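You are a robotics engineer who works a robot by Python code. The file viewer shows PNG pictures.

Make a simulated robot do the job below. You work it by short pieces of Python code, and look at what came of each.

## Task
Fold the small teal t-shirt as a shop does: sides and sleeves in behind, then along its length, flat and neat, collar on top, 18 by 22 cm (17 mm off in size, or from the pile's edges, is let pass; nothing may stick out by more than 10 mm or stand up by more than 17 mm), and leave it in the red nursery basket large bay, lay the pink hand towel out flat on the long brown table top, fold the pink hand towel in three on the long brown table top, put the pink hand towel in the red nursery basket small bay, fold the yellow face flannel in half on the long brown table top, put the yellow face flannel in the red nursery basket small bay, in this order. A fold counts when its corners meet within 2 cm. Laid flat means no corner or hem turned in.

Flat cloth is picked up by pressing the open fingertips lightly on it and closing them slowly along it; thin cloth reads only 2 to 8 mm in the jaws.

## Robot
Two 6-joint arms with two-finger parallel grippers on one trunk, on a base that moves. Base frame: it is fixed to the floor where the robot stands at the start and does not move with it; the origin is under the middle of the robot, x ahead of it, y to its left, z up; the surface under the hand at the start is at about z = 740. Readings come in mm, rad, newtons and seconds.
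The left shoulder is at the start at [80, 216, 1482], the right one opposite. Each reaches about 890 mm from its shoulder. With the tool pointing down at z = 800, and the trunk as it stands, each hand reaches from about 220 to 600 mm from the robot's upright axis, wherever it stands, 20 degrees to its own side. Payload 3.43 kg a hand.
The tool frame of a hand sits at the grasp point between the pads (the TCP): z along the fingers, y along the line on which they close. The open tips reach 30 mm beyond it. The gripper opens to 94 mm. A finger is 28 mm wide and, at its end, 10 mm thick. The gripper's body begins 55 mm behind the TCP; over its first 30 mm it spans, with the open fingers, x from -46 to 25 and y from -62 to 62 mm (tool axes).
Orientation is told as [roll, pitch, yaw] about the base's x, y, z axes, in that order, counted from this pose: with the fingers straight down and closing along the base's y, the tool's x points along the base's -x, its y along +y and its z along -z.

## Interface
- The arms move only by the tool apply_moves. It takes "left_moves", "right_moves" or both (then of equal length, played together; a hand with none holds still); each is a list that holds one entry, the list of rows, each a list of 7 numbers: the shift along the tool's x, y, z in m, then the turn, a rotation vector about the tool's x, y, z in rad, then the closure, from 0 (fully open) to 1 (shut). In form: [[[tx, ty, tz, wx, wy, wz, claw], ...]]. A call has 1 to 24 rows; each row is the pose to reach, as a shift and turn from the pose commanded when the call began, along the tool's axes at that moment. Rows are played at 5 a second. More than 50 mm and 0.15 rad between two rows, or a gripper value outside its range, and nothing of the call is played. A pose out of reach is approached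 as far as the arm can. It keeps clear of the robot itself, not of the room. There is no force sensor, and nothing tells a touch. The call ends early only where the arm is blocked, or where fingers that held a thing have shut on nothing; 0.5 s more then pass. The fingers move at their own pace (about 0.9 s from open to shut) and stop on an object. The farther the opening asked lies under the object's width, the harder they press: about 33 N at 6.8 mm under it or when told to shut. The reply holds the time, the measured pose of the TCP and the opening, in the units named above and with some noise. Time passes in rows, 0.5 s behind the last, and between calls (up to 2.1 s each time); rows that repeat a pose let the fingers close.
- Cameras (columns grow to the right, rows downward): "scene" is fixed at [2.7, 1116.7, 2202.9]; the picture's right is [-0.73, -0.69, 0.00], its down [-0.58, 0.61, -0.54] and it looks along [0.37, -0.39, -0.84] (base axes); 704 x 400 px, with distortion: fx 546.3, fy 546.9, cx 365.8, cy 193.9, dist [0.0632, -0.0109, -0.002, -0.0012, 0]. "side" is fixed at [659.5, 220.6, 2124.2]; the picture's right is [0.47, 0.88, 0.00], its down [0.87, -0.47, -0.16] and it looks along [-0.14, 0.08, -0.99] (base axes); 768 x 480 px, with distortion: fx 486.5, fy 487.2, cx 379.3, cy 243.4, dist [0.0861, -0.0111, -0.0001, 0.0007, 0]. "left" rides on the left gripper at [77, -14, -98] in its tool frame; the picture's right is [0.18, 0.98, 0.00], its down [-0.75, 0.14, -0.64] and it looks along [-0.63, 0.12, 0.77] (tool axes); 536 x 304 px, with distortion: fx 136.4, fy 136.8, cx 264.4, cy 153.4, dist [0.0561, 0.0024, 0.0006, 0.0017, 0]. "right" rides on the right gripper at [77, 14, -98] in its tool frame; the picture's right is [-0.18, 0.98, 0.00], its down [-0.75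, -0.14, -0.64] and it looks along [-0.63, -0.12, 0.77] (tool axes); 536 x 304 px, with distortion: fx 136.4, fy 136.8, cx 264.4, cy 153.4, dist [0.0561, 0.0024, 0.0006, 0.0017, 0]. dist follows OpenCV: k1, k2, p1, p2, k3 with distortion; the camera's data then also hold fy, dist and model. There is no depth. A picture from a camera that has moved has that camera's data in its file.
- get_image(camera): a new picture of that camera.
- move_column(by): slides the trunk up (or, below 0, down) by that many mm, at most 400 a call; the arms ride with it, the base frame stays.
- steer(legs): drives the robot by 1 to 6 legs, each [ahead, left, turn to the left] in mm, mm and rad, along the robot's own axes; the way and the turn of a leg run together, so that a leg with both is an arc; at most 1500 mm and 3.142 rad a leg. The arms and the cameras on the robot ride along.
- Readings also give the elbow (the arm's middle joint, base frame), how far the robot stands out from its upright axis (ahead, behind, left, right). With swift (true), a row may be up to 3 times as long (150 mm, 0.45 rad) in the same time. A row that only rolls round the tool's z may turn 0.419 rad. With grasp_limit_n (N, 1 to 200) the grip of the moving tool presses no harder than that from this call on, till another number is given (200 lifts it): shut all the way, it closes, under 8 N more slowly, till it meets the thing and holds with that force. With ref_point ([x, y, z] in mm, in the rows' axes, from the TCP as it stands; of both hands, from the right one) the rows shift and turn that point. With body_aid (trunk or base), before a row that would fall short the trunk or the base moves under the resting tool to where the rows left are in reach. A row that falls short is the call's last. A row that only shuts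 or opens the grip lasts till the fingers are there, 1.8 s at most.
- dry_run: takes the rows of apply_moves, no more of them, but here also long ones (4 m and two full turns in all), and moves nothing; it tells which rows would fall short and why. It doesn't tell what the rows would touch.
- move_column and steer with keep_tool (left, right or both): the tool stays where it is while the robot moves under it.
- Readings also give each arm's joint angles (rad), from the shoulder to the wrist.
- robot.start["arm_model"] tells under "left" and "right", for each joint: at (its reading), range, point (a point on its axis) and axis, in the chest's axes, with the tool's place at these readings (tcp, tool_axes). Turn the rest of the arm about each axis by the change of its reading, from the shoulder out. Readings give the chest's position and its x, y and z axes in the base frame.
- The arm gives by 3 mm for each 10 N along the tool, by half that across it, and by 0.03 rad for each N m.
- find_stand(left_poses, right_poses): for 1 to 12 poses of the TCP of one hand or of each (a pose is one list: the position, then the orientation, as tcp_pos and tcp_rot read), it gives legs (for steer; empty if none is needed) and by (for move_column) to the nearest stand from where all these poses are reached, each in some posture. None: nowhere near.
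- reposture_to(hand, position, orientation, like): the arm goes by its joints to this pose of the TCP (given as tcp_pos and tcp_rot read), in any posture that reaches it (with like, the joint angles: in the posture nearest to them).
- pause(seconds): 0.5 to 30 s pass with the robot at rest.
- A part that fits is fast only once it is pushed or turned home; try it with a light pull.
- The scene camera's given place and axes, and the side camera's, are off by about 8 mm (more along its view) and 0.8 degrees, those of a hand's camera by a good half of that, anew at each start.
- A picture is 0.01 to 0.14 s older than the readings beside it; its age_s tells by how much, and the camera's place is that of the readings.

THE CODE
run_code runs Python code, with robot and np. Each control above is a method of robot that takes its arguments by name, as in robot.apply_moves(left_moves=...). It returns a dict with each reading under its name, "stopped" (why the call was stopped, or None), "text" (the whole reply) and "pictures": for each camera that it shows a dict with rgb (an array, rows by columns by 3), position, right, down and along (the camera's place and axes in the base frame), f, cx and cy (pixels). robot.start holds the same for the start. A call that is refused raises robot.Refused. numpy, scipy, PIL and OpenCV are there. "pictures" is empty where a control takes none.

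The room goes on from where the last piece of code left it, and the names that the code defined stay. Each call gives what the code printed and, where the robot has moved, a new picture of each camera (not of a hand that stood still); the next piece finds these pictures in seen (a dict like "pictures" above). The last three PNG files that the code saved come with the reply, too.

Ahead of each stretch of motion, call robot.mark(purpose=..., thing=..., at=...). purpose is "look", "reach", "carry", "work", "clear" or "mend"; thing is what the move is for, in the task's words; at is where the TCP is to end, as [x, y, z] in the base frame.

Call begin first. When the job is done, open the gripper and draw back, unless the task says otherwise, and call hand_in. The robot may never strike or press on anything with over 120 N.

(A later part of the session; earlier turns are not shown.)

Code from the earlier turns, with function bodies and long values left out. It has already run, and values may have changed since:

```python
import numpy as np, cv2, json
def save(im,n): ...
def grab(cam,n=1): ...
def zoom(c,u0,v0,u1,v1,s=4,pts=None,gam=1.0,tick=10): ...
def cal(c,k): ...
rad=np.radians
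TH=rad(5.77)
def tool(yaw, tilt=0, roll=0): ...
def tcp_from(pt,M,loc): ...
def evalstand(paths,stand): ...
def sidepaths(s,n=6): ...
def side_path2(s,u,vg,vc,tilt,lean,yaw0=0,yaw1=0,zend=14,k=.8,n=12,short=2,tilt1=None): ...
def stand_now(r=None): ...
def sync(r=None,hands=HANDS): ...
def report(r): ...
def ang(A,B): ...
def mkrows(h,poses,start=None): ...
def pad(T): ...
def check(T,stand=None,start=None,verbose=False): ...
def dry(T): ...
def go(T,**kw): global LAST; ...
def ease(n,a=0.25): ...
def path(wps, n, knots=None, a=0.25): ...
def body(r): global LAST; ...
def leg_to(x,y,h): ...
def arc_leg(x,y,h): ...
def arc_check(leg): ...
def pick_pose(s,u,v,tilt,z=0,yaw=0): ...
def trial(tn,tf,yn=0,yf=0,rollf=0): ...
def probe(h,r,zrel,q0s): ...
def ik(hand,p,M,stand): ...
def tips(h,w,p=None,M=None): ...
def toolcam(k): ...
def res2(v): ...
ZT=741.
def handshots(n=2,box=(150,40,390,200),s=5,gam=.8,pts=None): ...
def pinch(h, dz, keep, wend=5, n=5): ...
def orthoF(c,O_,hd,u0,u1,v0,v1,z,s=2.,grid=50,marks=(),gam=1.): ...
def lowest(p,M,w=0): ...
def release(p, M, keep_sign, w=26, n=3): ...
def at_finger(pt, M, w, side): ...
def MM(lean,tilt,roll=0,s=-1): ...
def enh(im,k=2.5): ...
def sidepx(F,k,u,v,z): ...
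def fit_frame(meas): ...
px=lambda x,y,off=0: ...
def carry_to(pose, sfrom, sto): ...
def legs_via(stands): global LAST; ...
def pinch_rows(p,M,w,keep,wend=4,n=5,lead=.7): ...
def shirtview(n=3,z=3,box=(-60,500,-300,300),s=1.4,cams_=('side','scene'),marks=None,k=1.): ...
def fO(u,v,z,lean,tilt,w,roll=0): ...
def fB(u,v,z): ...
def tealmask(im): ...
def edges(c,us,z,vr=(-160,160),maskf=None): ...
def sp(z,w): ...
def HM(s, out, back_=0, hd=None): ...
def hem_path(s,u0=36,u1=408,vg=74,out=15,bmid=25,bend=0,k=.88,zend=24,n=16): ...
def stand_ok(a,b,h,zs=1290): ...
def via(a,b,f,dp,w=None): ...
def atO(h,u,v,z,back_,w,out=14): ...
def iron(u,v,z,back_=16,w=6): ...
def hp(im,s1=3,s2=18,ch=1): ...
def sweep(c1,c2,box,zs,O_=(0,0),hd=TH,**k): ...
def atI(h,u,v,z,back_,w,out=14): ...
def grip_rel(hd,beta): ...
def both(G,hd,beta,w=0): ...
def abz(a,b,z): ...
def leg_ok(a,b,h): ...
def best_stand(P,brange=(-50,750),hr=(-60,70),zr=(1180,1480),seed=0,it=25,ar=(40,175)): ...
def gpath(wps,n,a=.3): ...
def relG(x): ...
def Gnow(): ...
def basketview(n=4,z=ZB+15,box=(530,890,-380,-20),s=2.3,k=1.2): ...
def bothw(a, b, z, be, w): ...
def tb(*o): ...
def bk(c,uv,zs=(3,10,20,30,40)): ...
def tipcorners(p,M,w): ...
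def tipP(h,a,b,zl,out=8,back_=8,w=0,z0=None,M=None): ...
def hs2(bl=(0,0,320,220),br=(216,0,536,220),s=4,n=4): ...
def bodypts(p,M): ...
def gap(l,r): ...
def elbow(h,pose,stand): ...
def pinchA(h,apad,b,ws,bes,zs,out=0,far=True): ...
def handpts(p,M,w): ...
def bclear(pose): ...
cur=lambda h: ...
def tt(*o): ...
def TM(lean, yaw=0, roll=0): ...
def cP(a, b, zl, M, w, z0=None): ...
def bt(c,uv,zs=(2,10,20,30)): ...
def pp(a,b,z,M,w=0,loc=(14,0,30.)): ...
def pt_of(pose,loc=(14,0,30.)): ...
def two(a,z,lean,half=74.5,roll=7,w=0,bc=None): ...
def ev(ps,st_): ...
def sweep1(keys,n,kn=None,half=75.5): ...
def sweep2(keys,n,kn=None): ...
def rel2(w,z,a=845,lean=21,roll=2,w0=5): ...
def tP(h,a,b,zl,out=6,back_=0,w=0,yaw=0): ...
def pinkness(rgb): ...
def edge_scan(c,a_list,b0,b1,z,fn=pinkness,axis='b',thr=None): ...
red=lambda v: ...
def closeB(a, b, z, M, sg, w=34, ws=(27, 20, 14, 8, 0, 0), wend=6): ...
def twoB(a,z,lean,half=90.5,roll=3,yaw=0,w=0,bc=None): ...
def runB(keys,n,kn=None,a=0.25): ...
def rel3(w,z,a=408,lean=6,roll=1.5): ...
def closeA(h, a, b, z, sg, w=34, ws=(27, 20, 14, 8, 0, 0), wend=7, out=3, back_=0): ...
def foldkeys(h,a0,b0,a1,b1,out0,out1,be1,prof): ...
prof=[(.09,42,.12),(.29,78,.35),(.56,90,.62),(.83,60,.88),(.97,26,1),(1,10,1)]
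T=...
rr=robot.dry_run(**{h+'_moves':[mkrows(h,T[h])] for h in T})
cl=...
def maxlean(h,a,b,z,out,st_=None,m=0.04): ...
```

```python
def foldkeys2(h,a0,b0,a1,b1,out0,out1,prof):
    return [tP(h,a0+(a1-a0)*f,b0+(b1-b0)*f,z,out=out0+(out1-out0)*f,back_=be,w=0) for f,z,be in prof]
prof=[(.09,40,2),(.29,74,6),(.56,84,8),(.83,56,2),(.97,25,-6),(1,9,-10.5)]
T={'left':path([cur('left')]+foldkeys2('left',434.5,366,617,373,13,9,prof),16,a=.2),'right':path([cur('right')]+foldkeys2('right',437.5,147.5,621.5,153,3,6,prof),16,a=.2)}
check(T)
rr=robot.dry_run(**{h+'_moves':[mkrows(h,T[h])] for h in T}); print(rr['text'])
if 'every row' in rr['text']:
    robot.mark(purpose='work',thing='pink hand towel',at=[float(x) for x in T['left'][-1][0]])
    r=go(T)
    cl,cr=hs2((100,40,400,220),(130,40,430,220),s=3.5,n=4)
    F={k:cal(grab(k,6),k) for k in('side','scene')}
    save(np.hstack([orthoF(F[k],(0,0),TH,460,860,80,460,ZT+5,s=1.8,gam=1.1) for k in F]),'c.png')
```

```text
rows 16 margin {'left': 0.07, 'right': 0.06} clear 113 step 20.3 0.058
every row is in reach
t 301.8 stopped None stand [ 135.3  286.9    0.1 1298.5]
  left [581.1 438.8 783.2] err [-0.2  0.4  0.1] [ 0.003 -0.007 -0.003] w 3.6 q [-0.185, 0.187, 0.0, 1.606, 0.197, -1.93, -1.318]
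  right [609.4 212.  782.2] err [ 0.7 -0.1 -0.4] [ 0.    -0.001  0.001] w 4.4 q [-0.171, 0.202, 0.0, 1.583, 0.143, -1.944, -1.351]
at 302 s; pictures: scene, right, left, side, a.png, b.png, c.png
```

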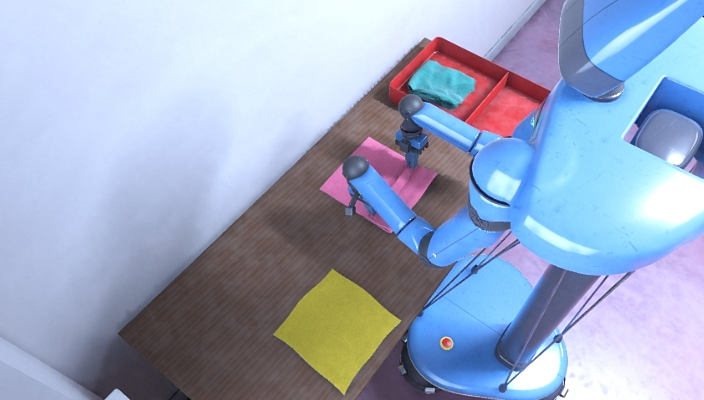

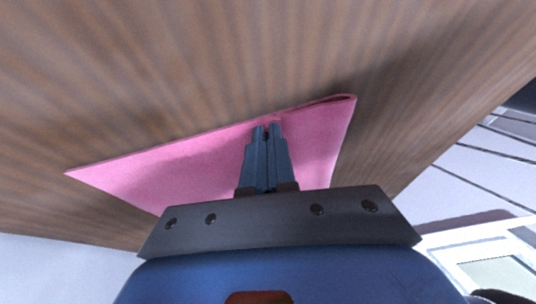

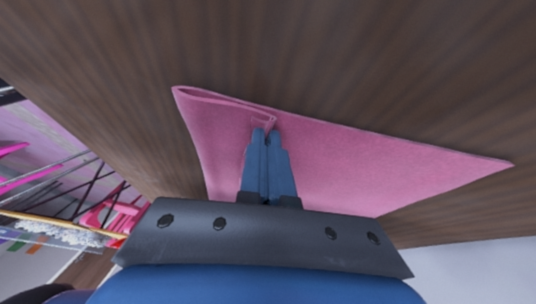

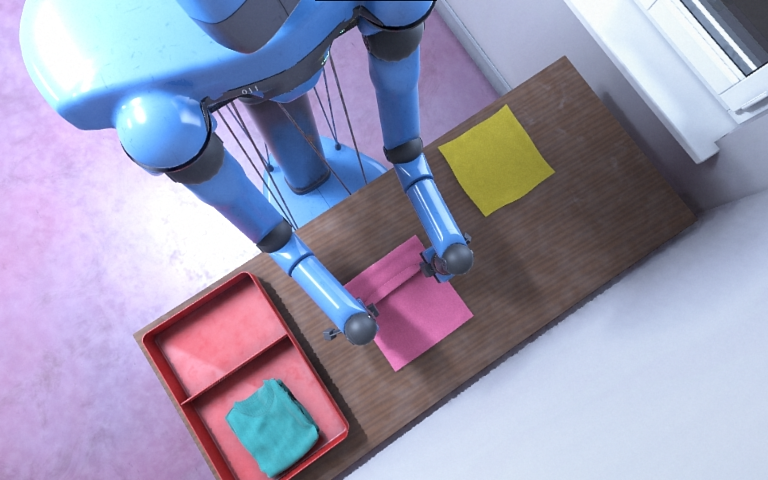

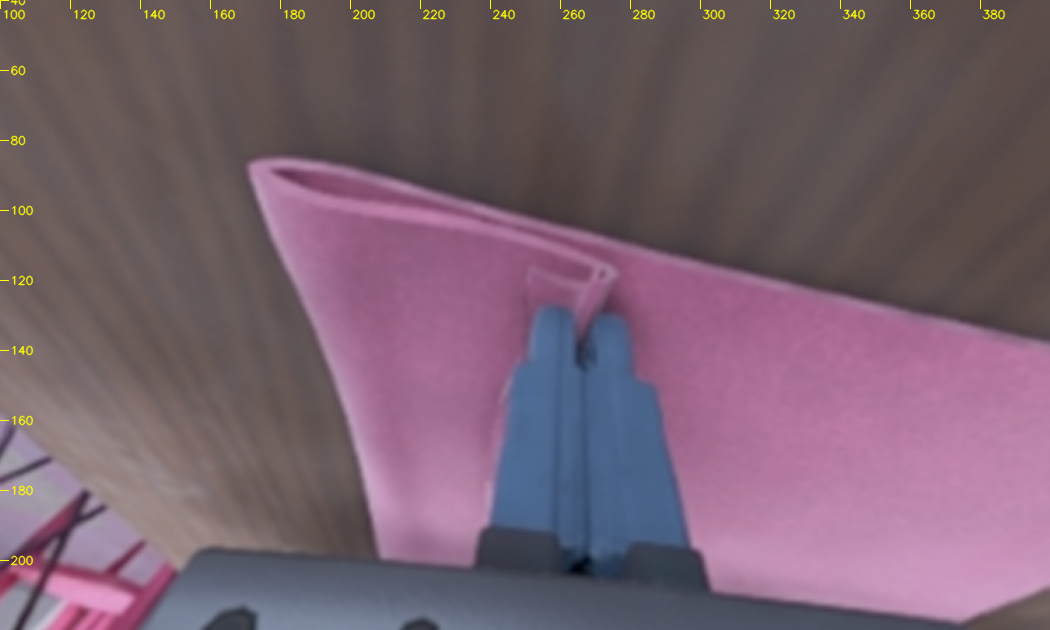

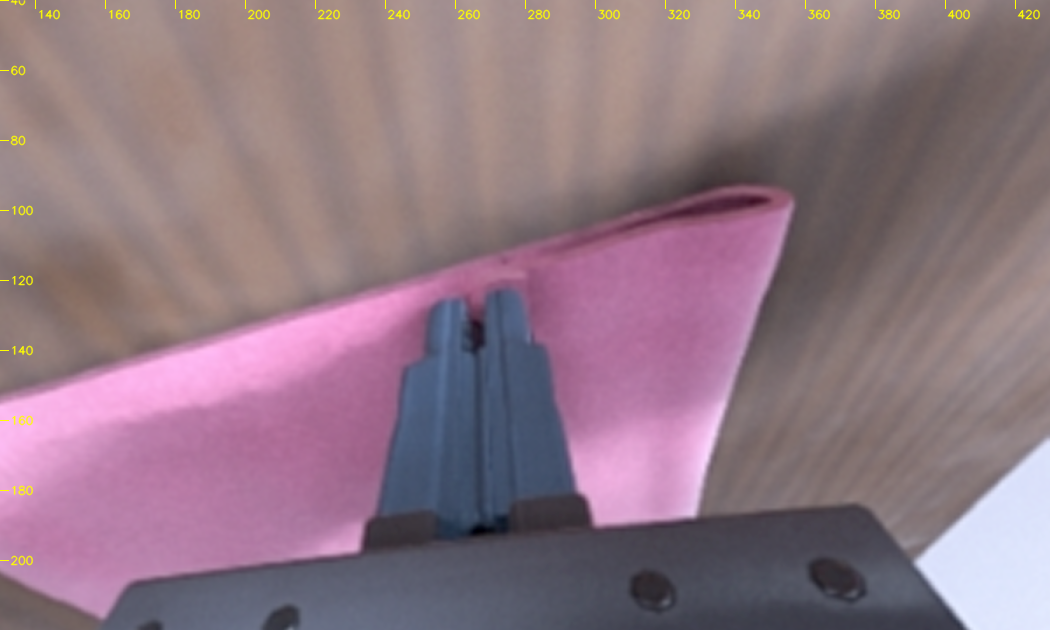

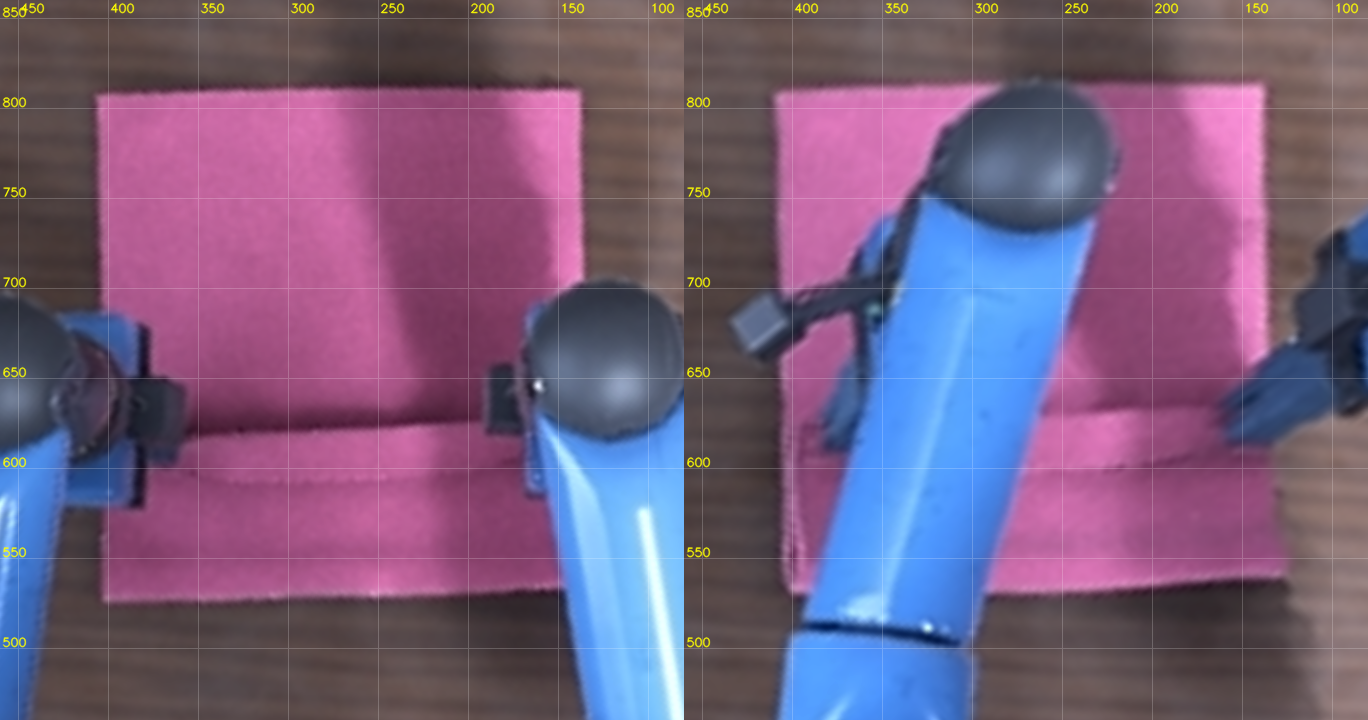

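```python
def openA(h,apad,b,z,ws,bes,out,sg=1):
    # the pad on side sg (+1 far) stays at apad
    return [tP(h,apad-sg*w/2*np.cos(rad(be)),b,z,out=out,back_=be,w=w) for w,be in zip(ws,bes)]
T={'left':[tP('left',621,374,6,out=9,back_=-10.5,w=0)]+openA('left',623,374,6,(14,28,42),(-10.5,-9,-7),9),
   'right':[tP('right',622,153,6.5,out=6,back_=-10.5,w=0)]+openA('right',624.5,153,6.5,(14,28,42),(-10.5,-9,-7),6)}
check(T); r=go(T)
cl,cr=hs2((150,60,350,190),(180,60,380,190),s=5,n=4)
F={k:cal(grab(k,6),k) for k in('side','scene')}
save(np.hstack([orthoF(F[k],(0,0),TH,460,860,80,460,ZT+5,s=1.8,gam=1.1) for k in F]),'c.png')
```

```text
rows 4 margin {'left': 0.08, 'right': 0.06} clear 114 step 8.0 0.035
t 303.1 stopped None stand [ 134.9  287.     0.1 1298.4]
  left [564.2 437.7 783. ] err [-0.4  0.   0.6] [ 0.002 -0.001 -0.003] w 41.7 q [-0.195, 0.112, 0.0, 1.705, 0.187, -1.901, -1.314]
  right [589.2 209.9 781.6] err [ 0.1 -0.3 -0.7] [-0.003  0.001 -0.001] w 42.3 q [-0.185, 0.117, 0.0, 1.698, 0.131, -1.916, -1.342]
at 303 s; pictures: scene, right, left, side, a.png, b.png, c.png
```

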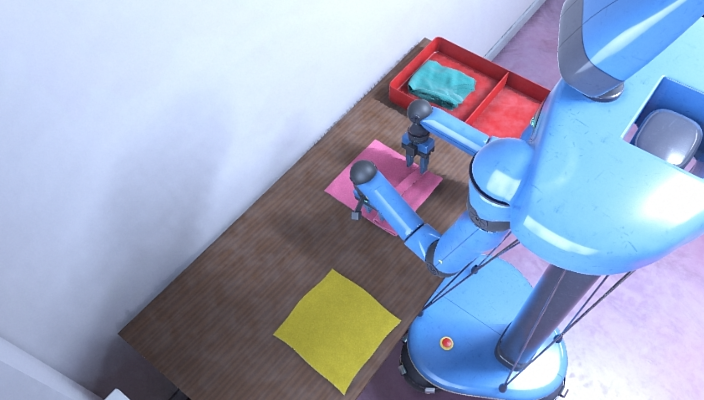

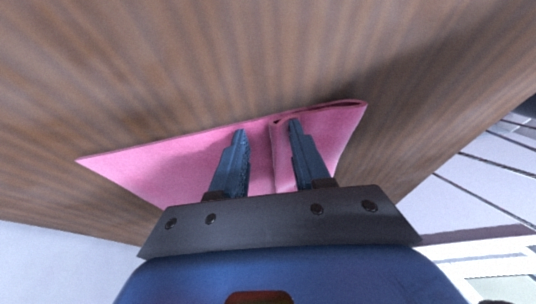

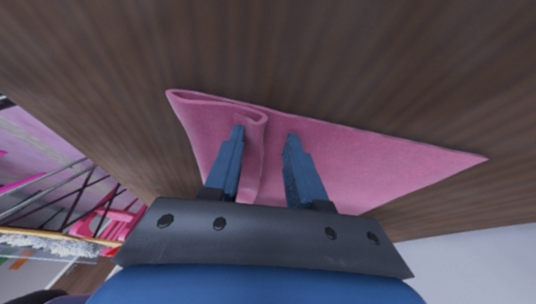

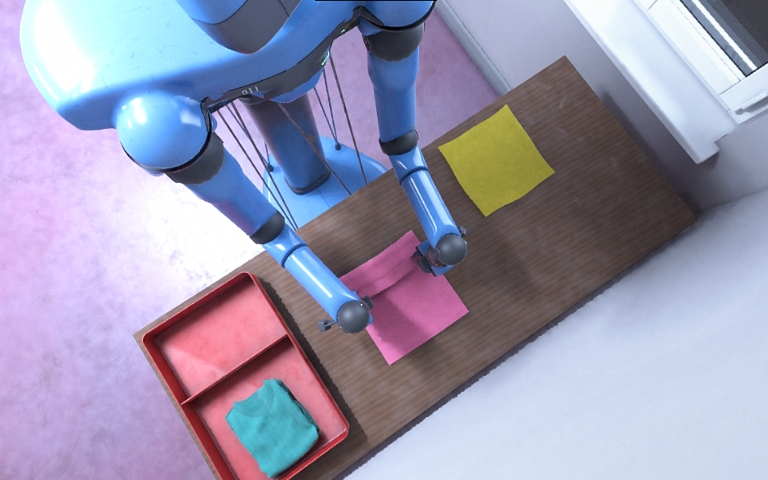

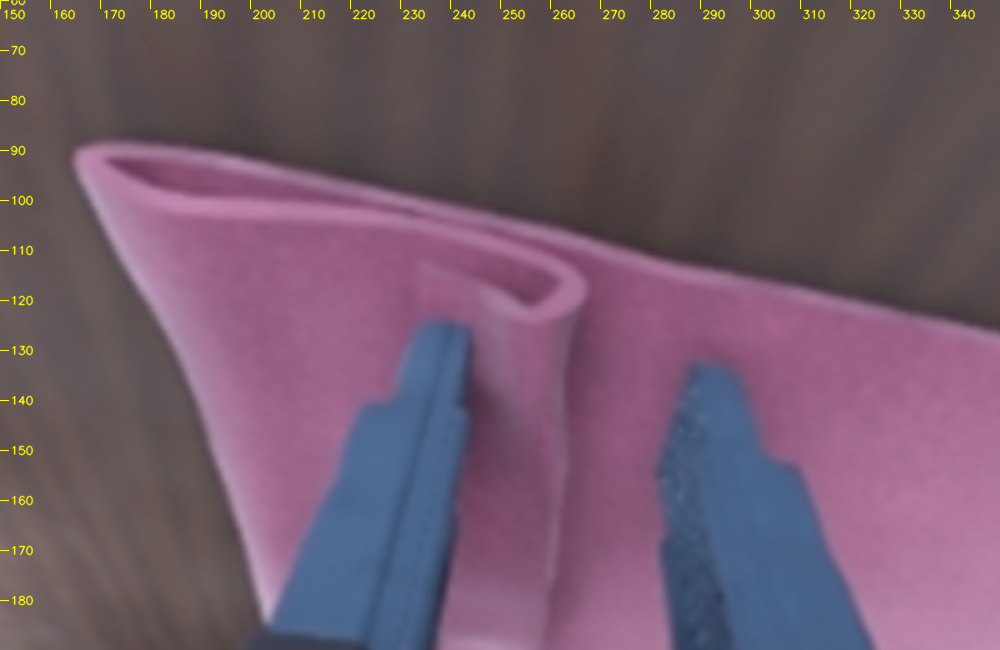

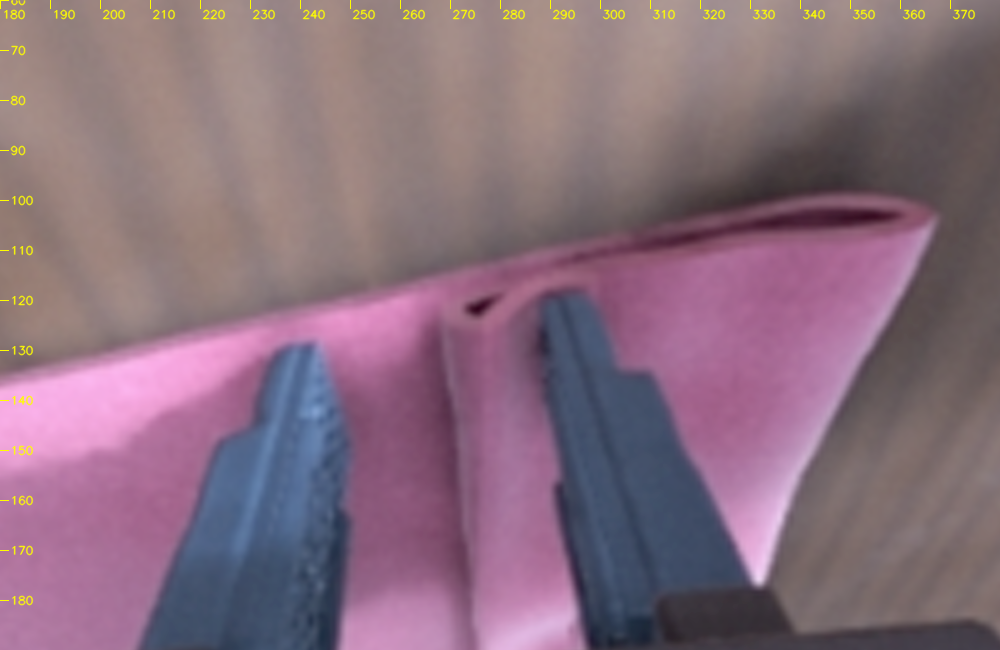

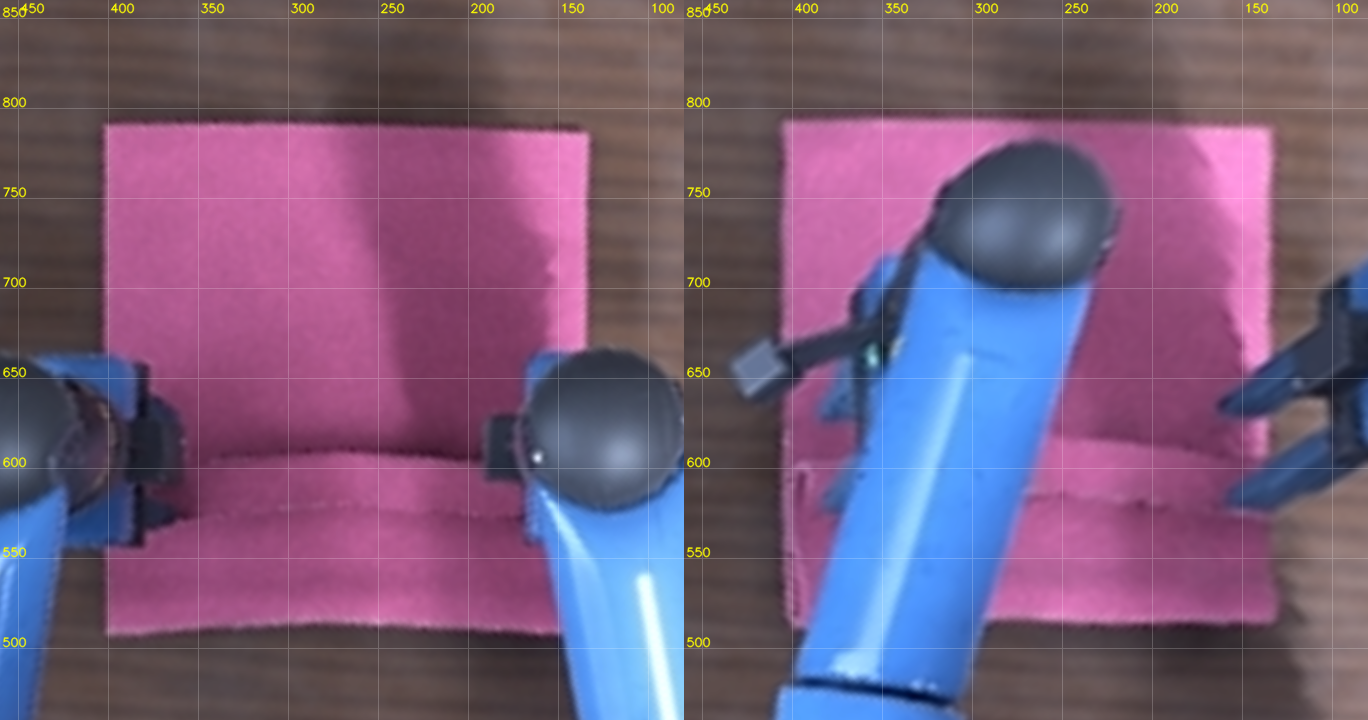

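```python
T={'left':[tP('left',601,374,16,out=8,back_=-5,w=44),tP('left',590,376,19,out=6,back_=-1,w=54),tP('left',584,378,14,out=4,back_=2,w=58)],
   'right':[tP('right',602.5,153,17,out=5,back_=-5,w=44),tP('right',591,152,20,out=4,back_=-1,w=54),tP('right',585,151,15,out=4,back_=2,w=58)]}
check(T); r=go(T)
cl,cr=hs2((150,60,350,190),(180,60,380,190),s=5,n=4)
F={k:cal(grab(k,6),k) for k in('side','scene')}
save(np.hstack([orthoF(F[k],(0,0),TH,460,860,80,460,ZT+5,s=1.8,gam=1.1) for k in F]),'c.png')
```

```text
rows 3 margin {'left': 0.1, 'right': 0.08} clear 101 step 13.6 0.078
t 304.2 stopped None stand [ 135.3  286.9    0.1 1298.5]
  left [542.2 437.3 787.6] err [0.4 0.5 0.4] [-0.003 -0.    -0.   ] w 57.6 q [-0.269, -0.019, 0.0, 1.883, 0.063, -1.81, -1.286]
  right [566.6 207.  787.4] err [ 0.6  0.1 -0.8] [-0.002  0.002 -0.002] w 58.5 q [-0.234, -0.023, 0.0, 1.887, 0.059, -1.817, -1.321]
at 304 s; pictures: scene, right, left, side, a.png, b.png, c.png
```

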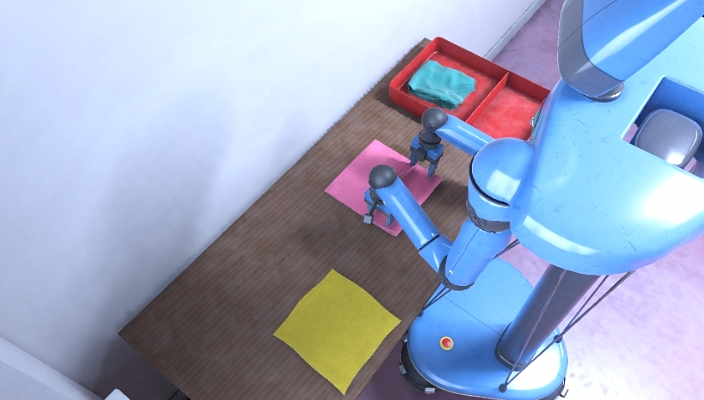

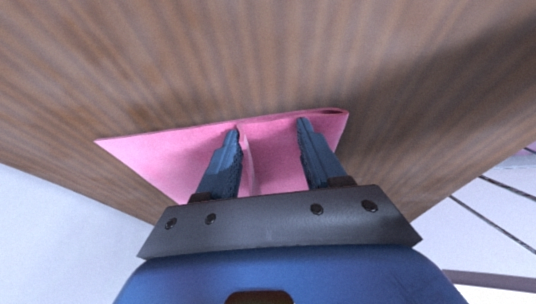

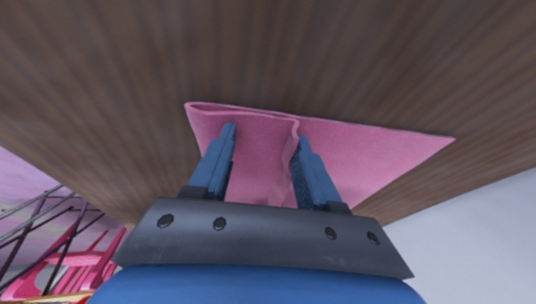

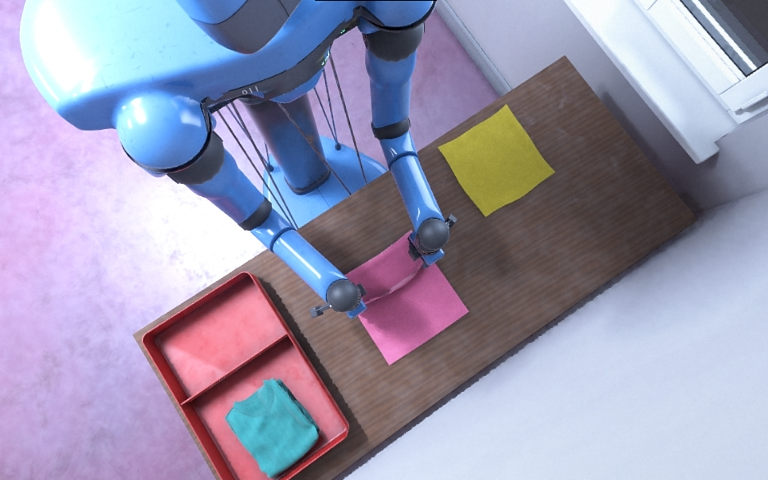

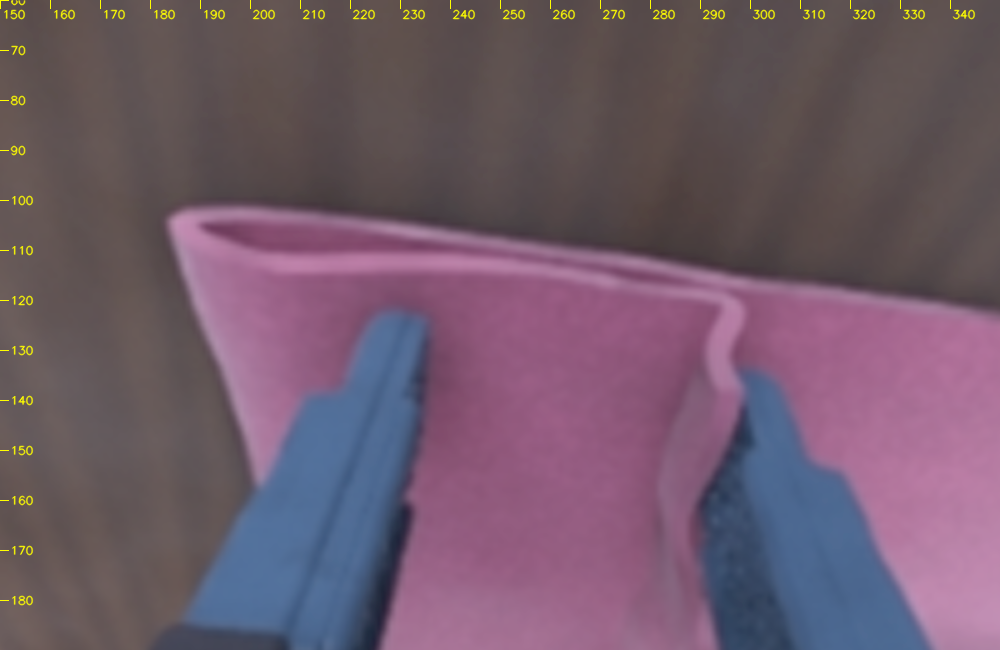

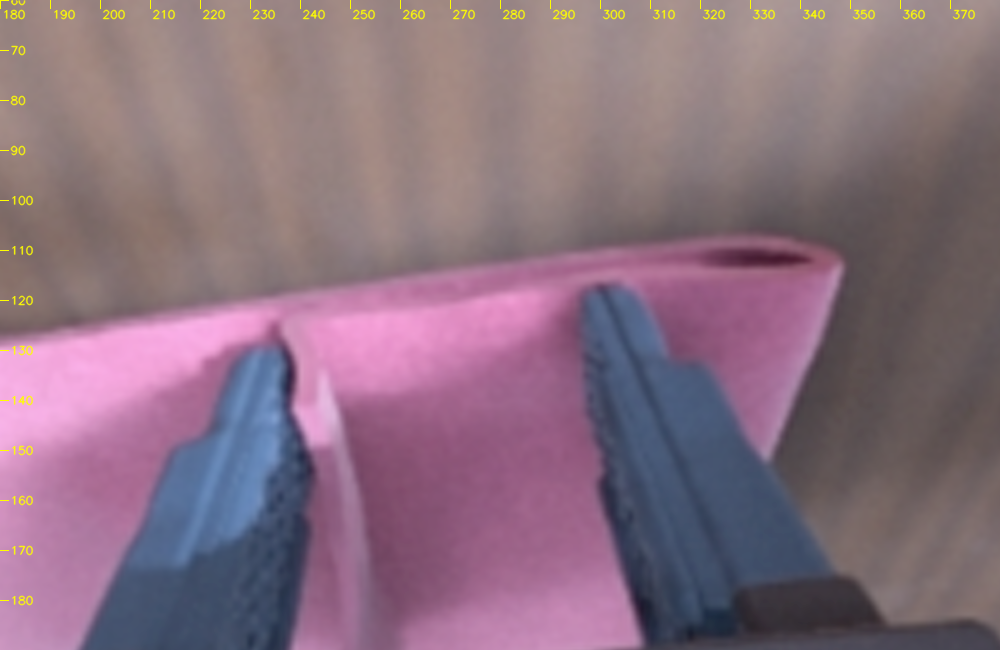

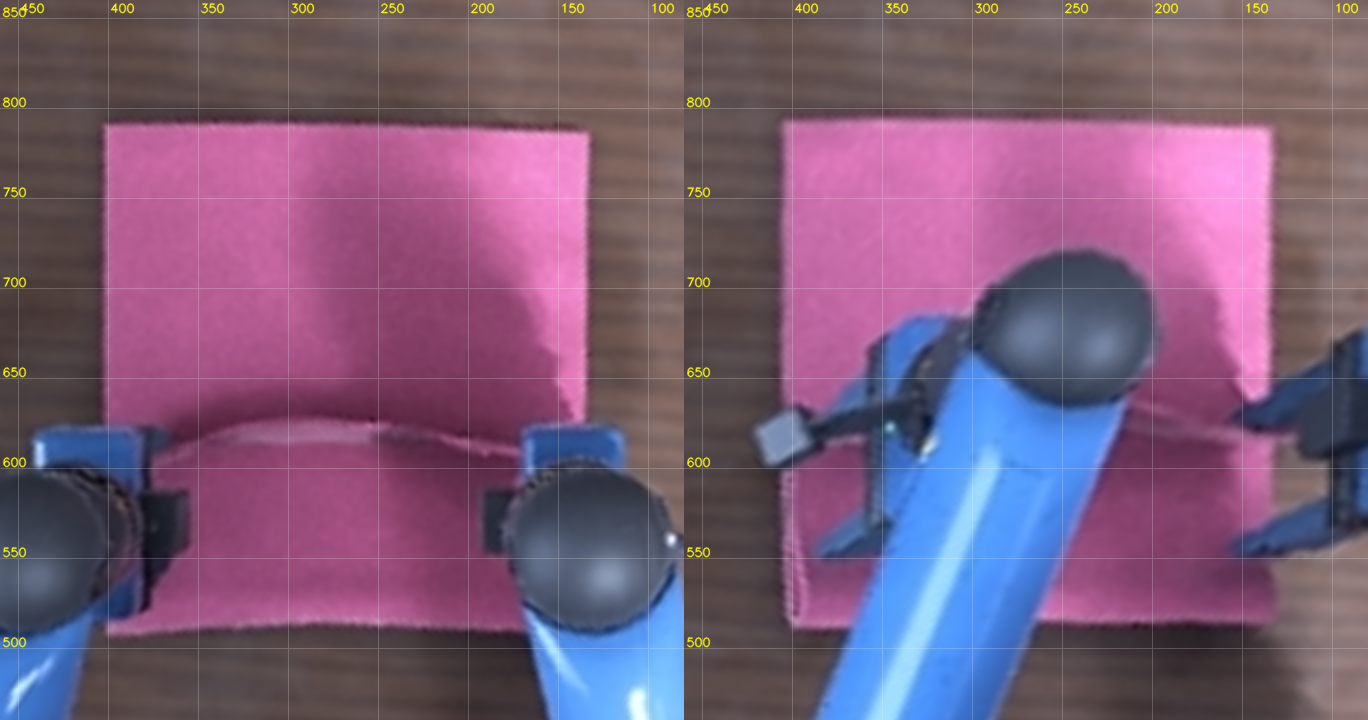

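```python
hvL=tP('left',758,385,42,out=13,back_=2,w=34); hvR=tP('right',755,150,42,out=13,back_=2,w=34)
T={'left':path([cur('left'),tP('left',635,378,17,out=5,back_=1,w=58),tP('left',690,380,24,out=9,back_=1,w=50),hvL],9),
   'right':path([cur('right'),tP('right',636,151,18,out=5,back_=1,w=58),tP('right',690,151,25,out=9,back_=1,w=50),hvR],9)}
check(T); robot.mark(purpose='reach',thing='pink hand towel',at=[float(x) for x in hvL[0]]); r=go(T)
cl,cr=hs2((20,40,360,200),(170,40,510,200),s=3.2,n=4)
F={k:cal(grab(k,8),k) for k in('side','scene')}
save(np.hstack([orthoF(F[k],(0,0),TH,460,860,80,460,ZT+5,s=1.8,gam=1.1) for k in F]),'c.png')
```

```text
rows 9 margin {'left': 0.2, 'right': 0.19} clear 102 step 22.9 0.029
t 307.0 stopped None stand [ 135.6  286.9    0.1 1298.4]
  left [714.2 466.4 816.3] err [ 0.4  0.5 -0. ] [-0.002 -0.001  0.   ] w 33.7 q [-0.094, 0.449, 0.0, 1.328, 0.225, -1.714, -1.44]
  right [736.7 217.9 815.7] err [ 0.9 -0.4 -0.6] [-0.004  0.004 -0.001] w 33.3 q [-0.082, 0.442, 0.0, 1.335, 0.223, -1.724, -1.45]
at 307 s; pictures: scene, right, left, side, a.png, b.png, c.png
```

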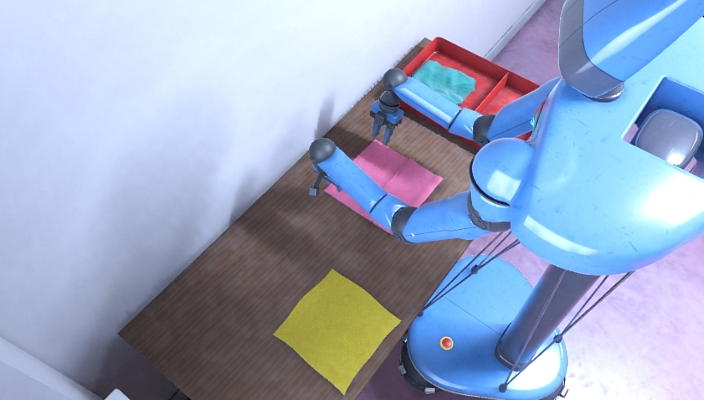

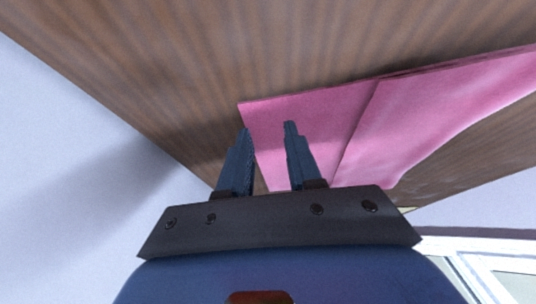

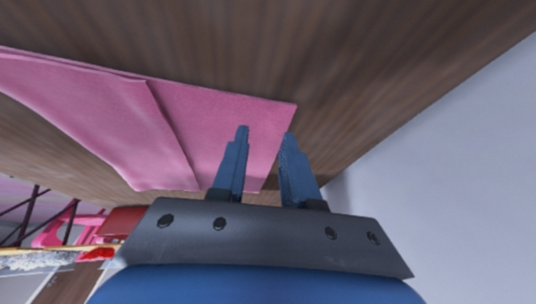

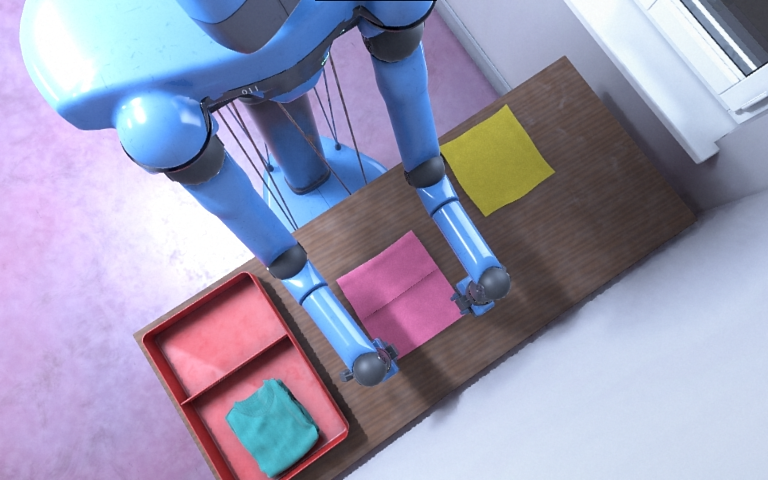

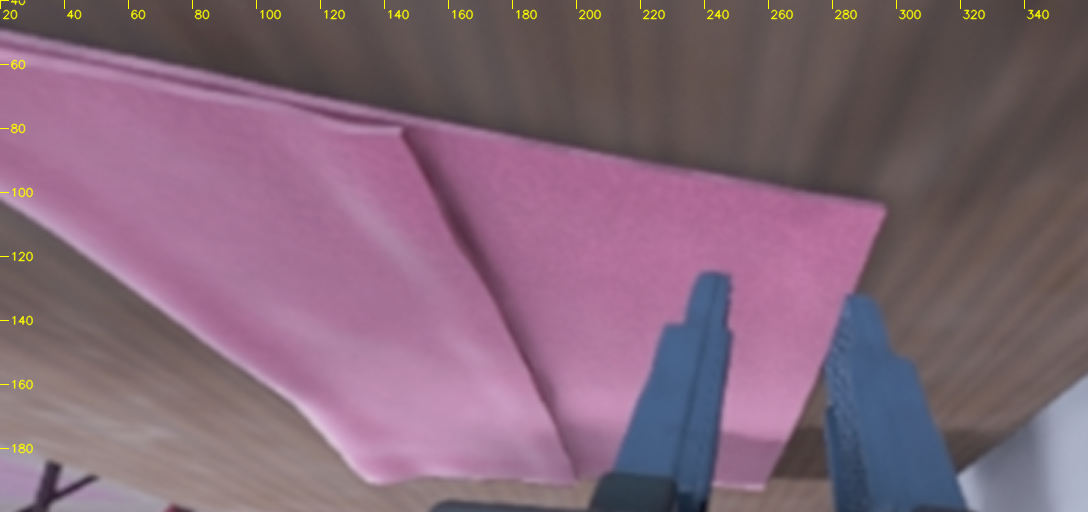

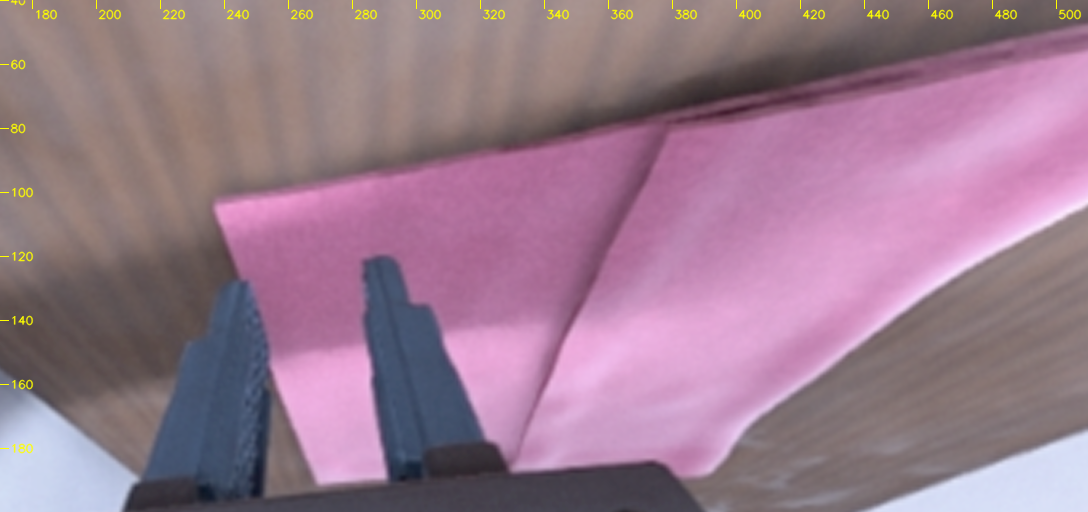

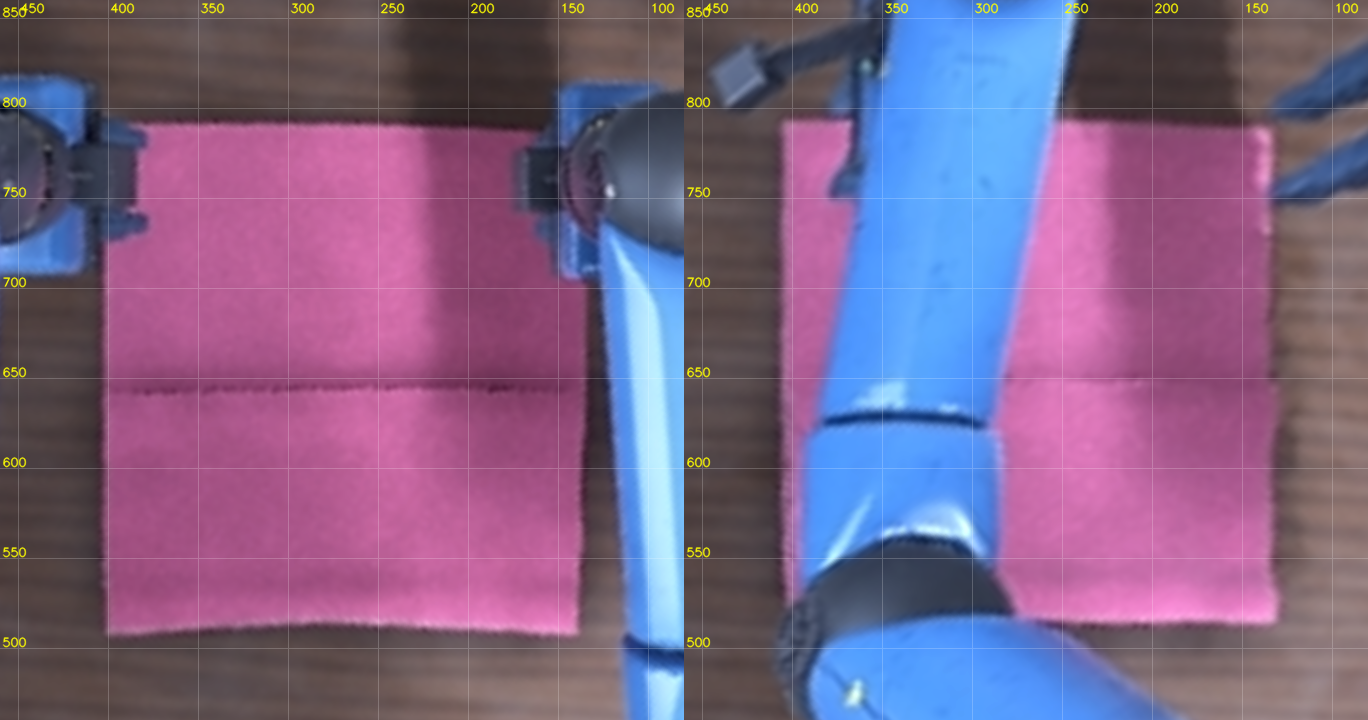

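```python
print('FL',bt(cl,(297,104.5),(3,)),'FR',bt(cr,(236.5,103),(3,)),'flap L',bt(cl,(145.5,80),(7,)),'flap R',bt(cr,(379,78),(7,)))
T={'left':path([cur('left'),tP('left',765,376,5,out=13,w=34)],3)+[tP('left',765,376,-0.3,out=13,w=34)]+closeA('left',765,376,-0.3,-1,out=13),
   'right':path([cur('right'),tP('right',761.5,160,5.5,out=13,w=34)],3)+[tP('right',761.5,160,0.4,out=13,w=34)]+closeA('right',761.5,160,0.4,-1,out=13)}
check(T); r=go(T); cl,cr=hs2((190,70,340,190),(190,70,340,190),s=5,n=3)
```

```text
FL [(3, [[793, 404]])] FR [(3, [[789, 133]])] flap L [(7, [[641, 403]])] flap R [(7, [[643, 133]])]
rows 10 margin {'left': 0.33, 'right': 0.32} clear 138 step 14.0 0.012
t 309.9 stopped None stand [ 134.3  286.9    0.1 1298.5]
  left [709.7 456.7 775.3] err [0.5 0.3 2.2] [-0.002 -0.    -0.003] w 4.1 q [-0.112, 0.457, 0.0, 1.183, 0.227, -1.614, -1.447]
  right [730.1 228.2 776.3] err [1.3 0.5 2.5] [-0.003 -0.004  0.002] w 4.1 q [-0.103, 0.445, 0.0, 1.206, 0.223, -1.625, -1.456]
at 310 s; pictures: scene, right, left, side, a.png, b.png
```

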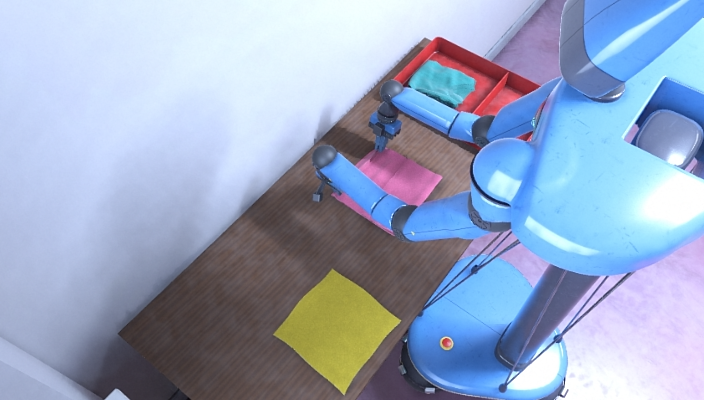

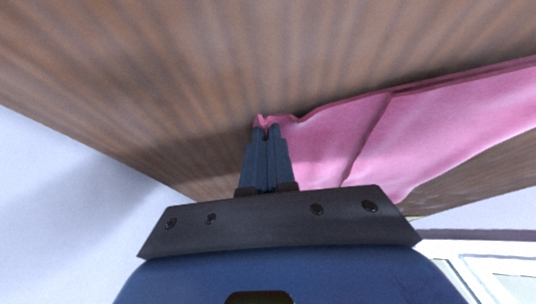

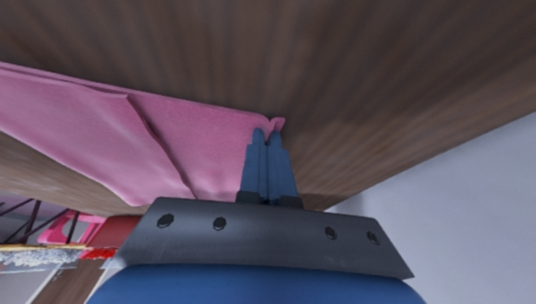

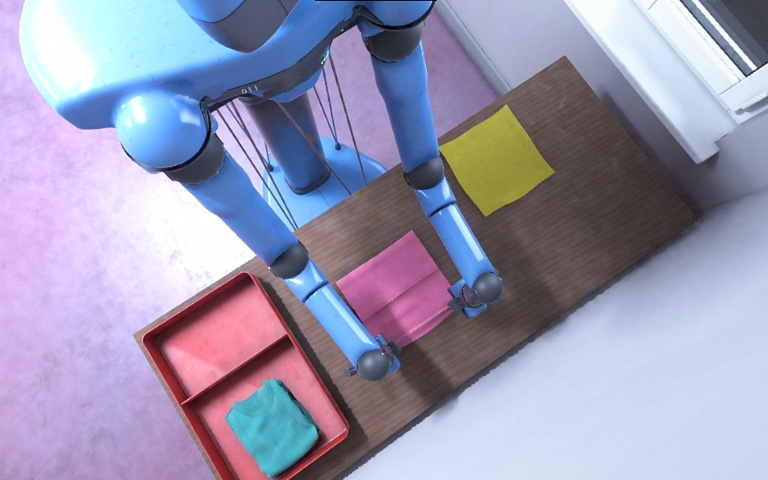

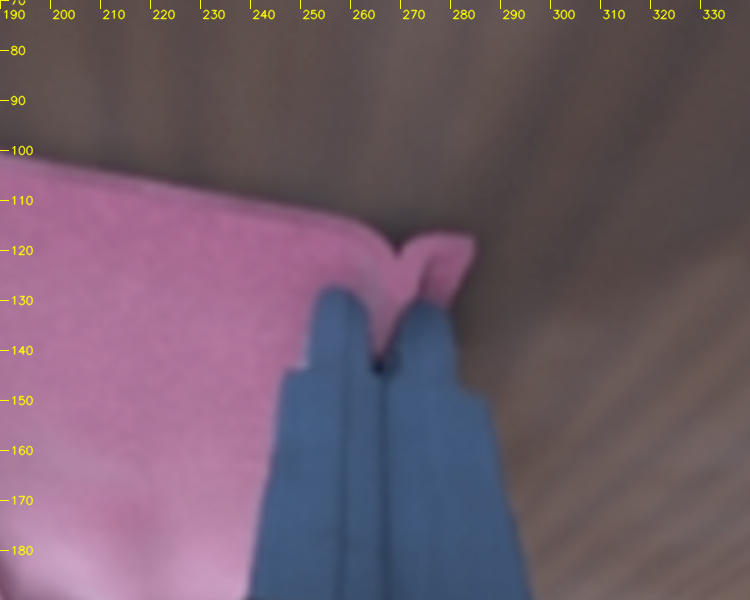

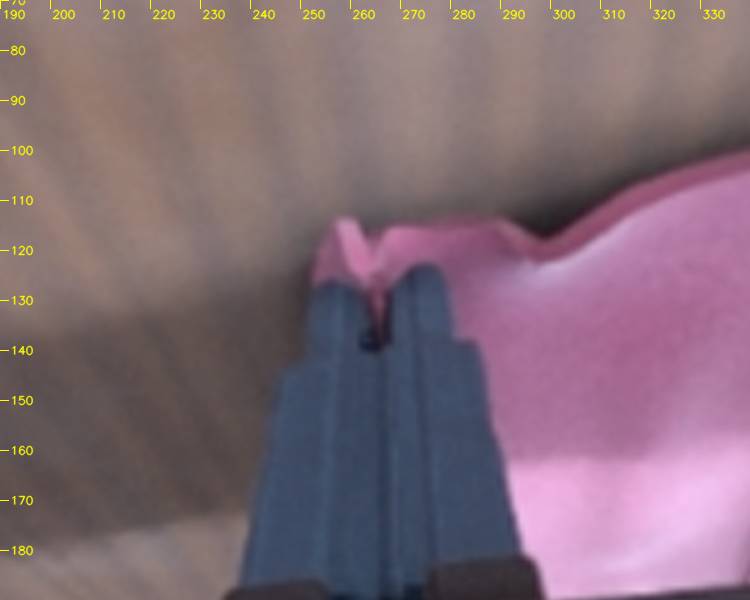

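```python
prof=[(.09,44,6),(.29,80,15),(.56,90,24),(.83,62,31),(.97,30,35),(1,15,35)]
T={'left':path([cur('left')]+foldkeys2('left',751.5,376,559,375,13,10,prof),16,a=.2),'right':path([cur('right')]+foldkeys2('right',748,160,553,161,13,10,prof),16,a=.2)}
check(T); print(lowest(*T['left'][-1]))
rr=robot.dry_run(**{h+'_moves':[mkrows(h,T[h])] for h in T}); print(rr['text'])
if 'every row' in rr['text']:
    robot.mark(purpose='work',thing='pink hand towel',at=[float(x) for x in T['left'][-1][0]])
    r=go(T)
    cl,cr=hs2((170,50,390,200),(140,50,360,200),s=4.5,n=4)
    F={k:cal(grab(k,6),k) for k in('side','scene')}
    save(np.hstack([orthoF(F[k],(0,0),TH,460,720,80,460,ZT+8,s=1.9,gam=1.1) for k in F]),'c.png')
```

```text
rows 16 margin {'left': 0.28, 'right': 0.27} clear 120 step 21.3 0.056
(np.float64(52.2), np.float64(15.0))
every row is in reach
t 313.6 stopped None stand [ 135.1  286.9    0.1 1298.5]
  left [500.9 433.1 788.2] err [-0.2  0.3  0.3] [-0.002  0.002 -0.003] w 3.9 q [-0.367, -0.449, 0.0, 2.128, -0.042, -1.051, -1.253]
  right [517.8 208.7 787.6] err [ 0.1 -0.2 -0.3] [0.004 0.001 0.005] w 4.1 q [-0.34, -0.471, 0.0, 2.14, -0.021, -1.035, -1.286]
at 314 s; pictures: scene, right, left, side, a.png, b.png, c.png
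```

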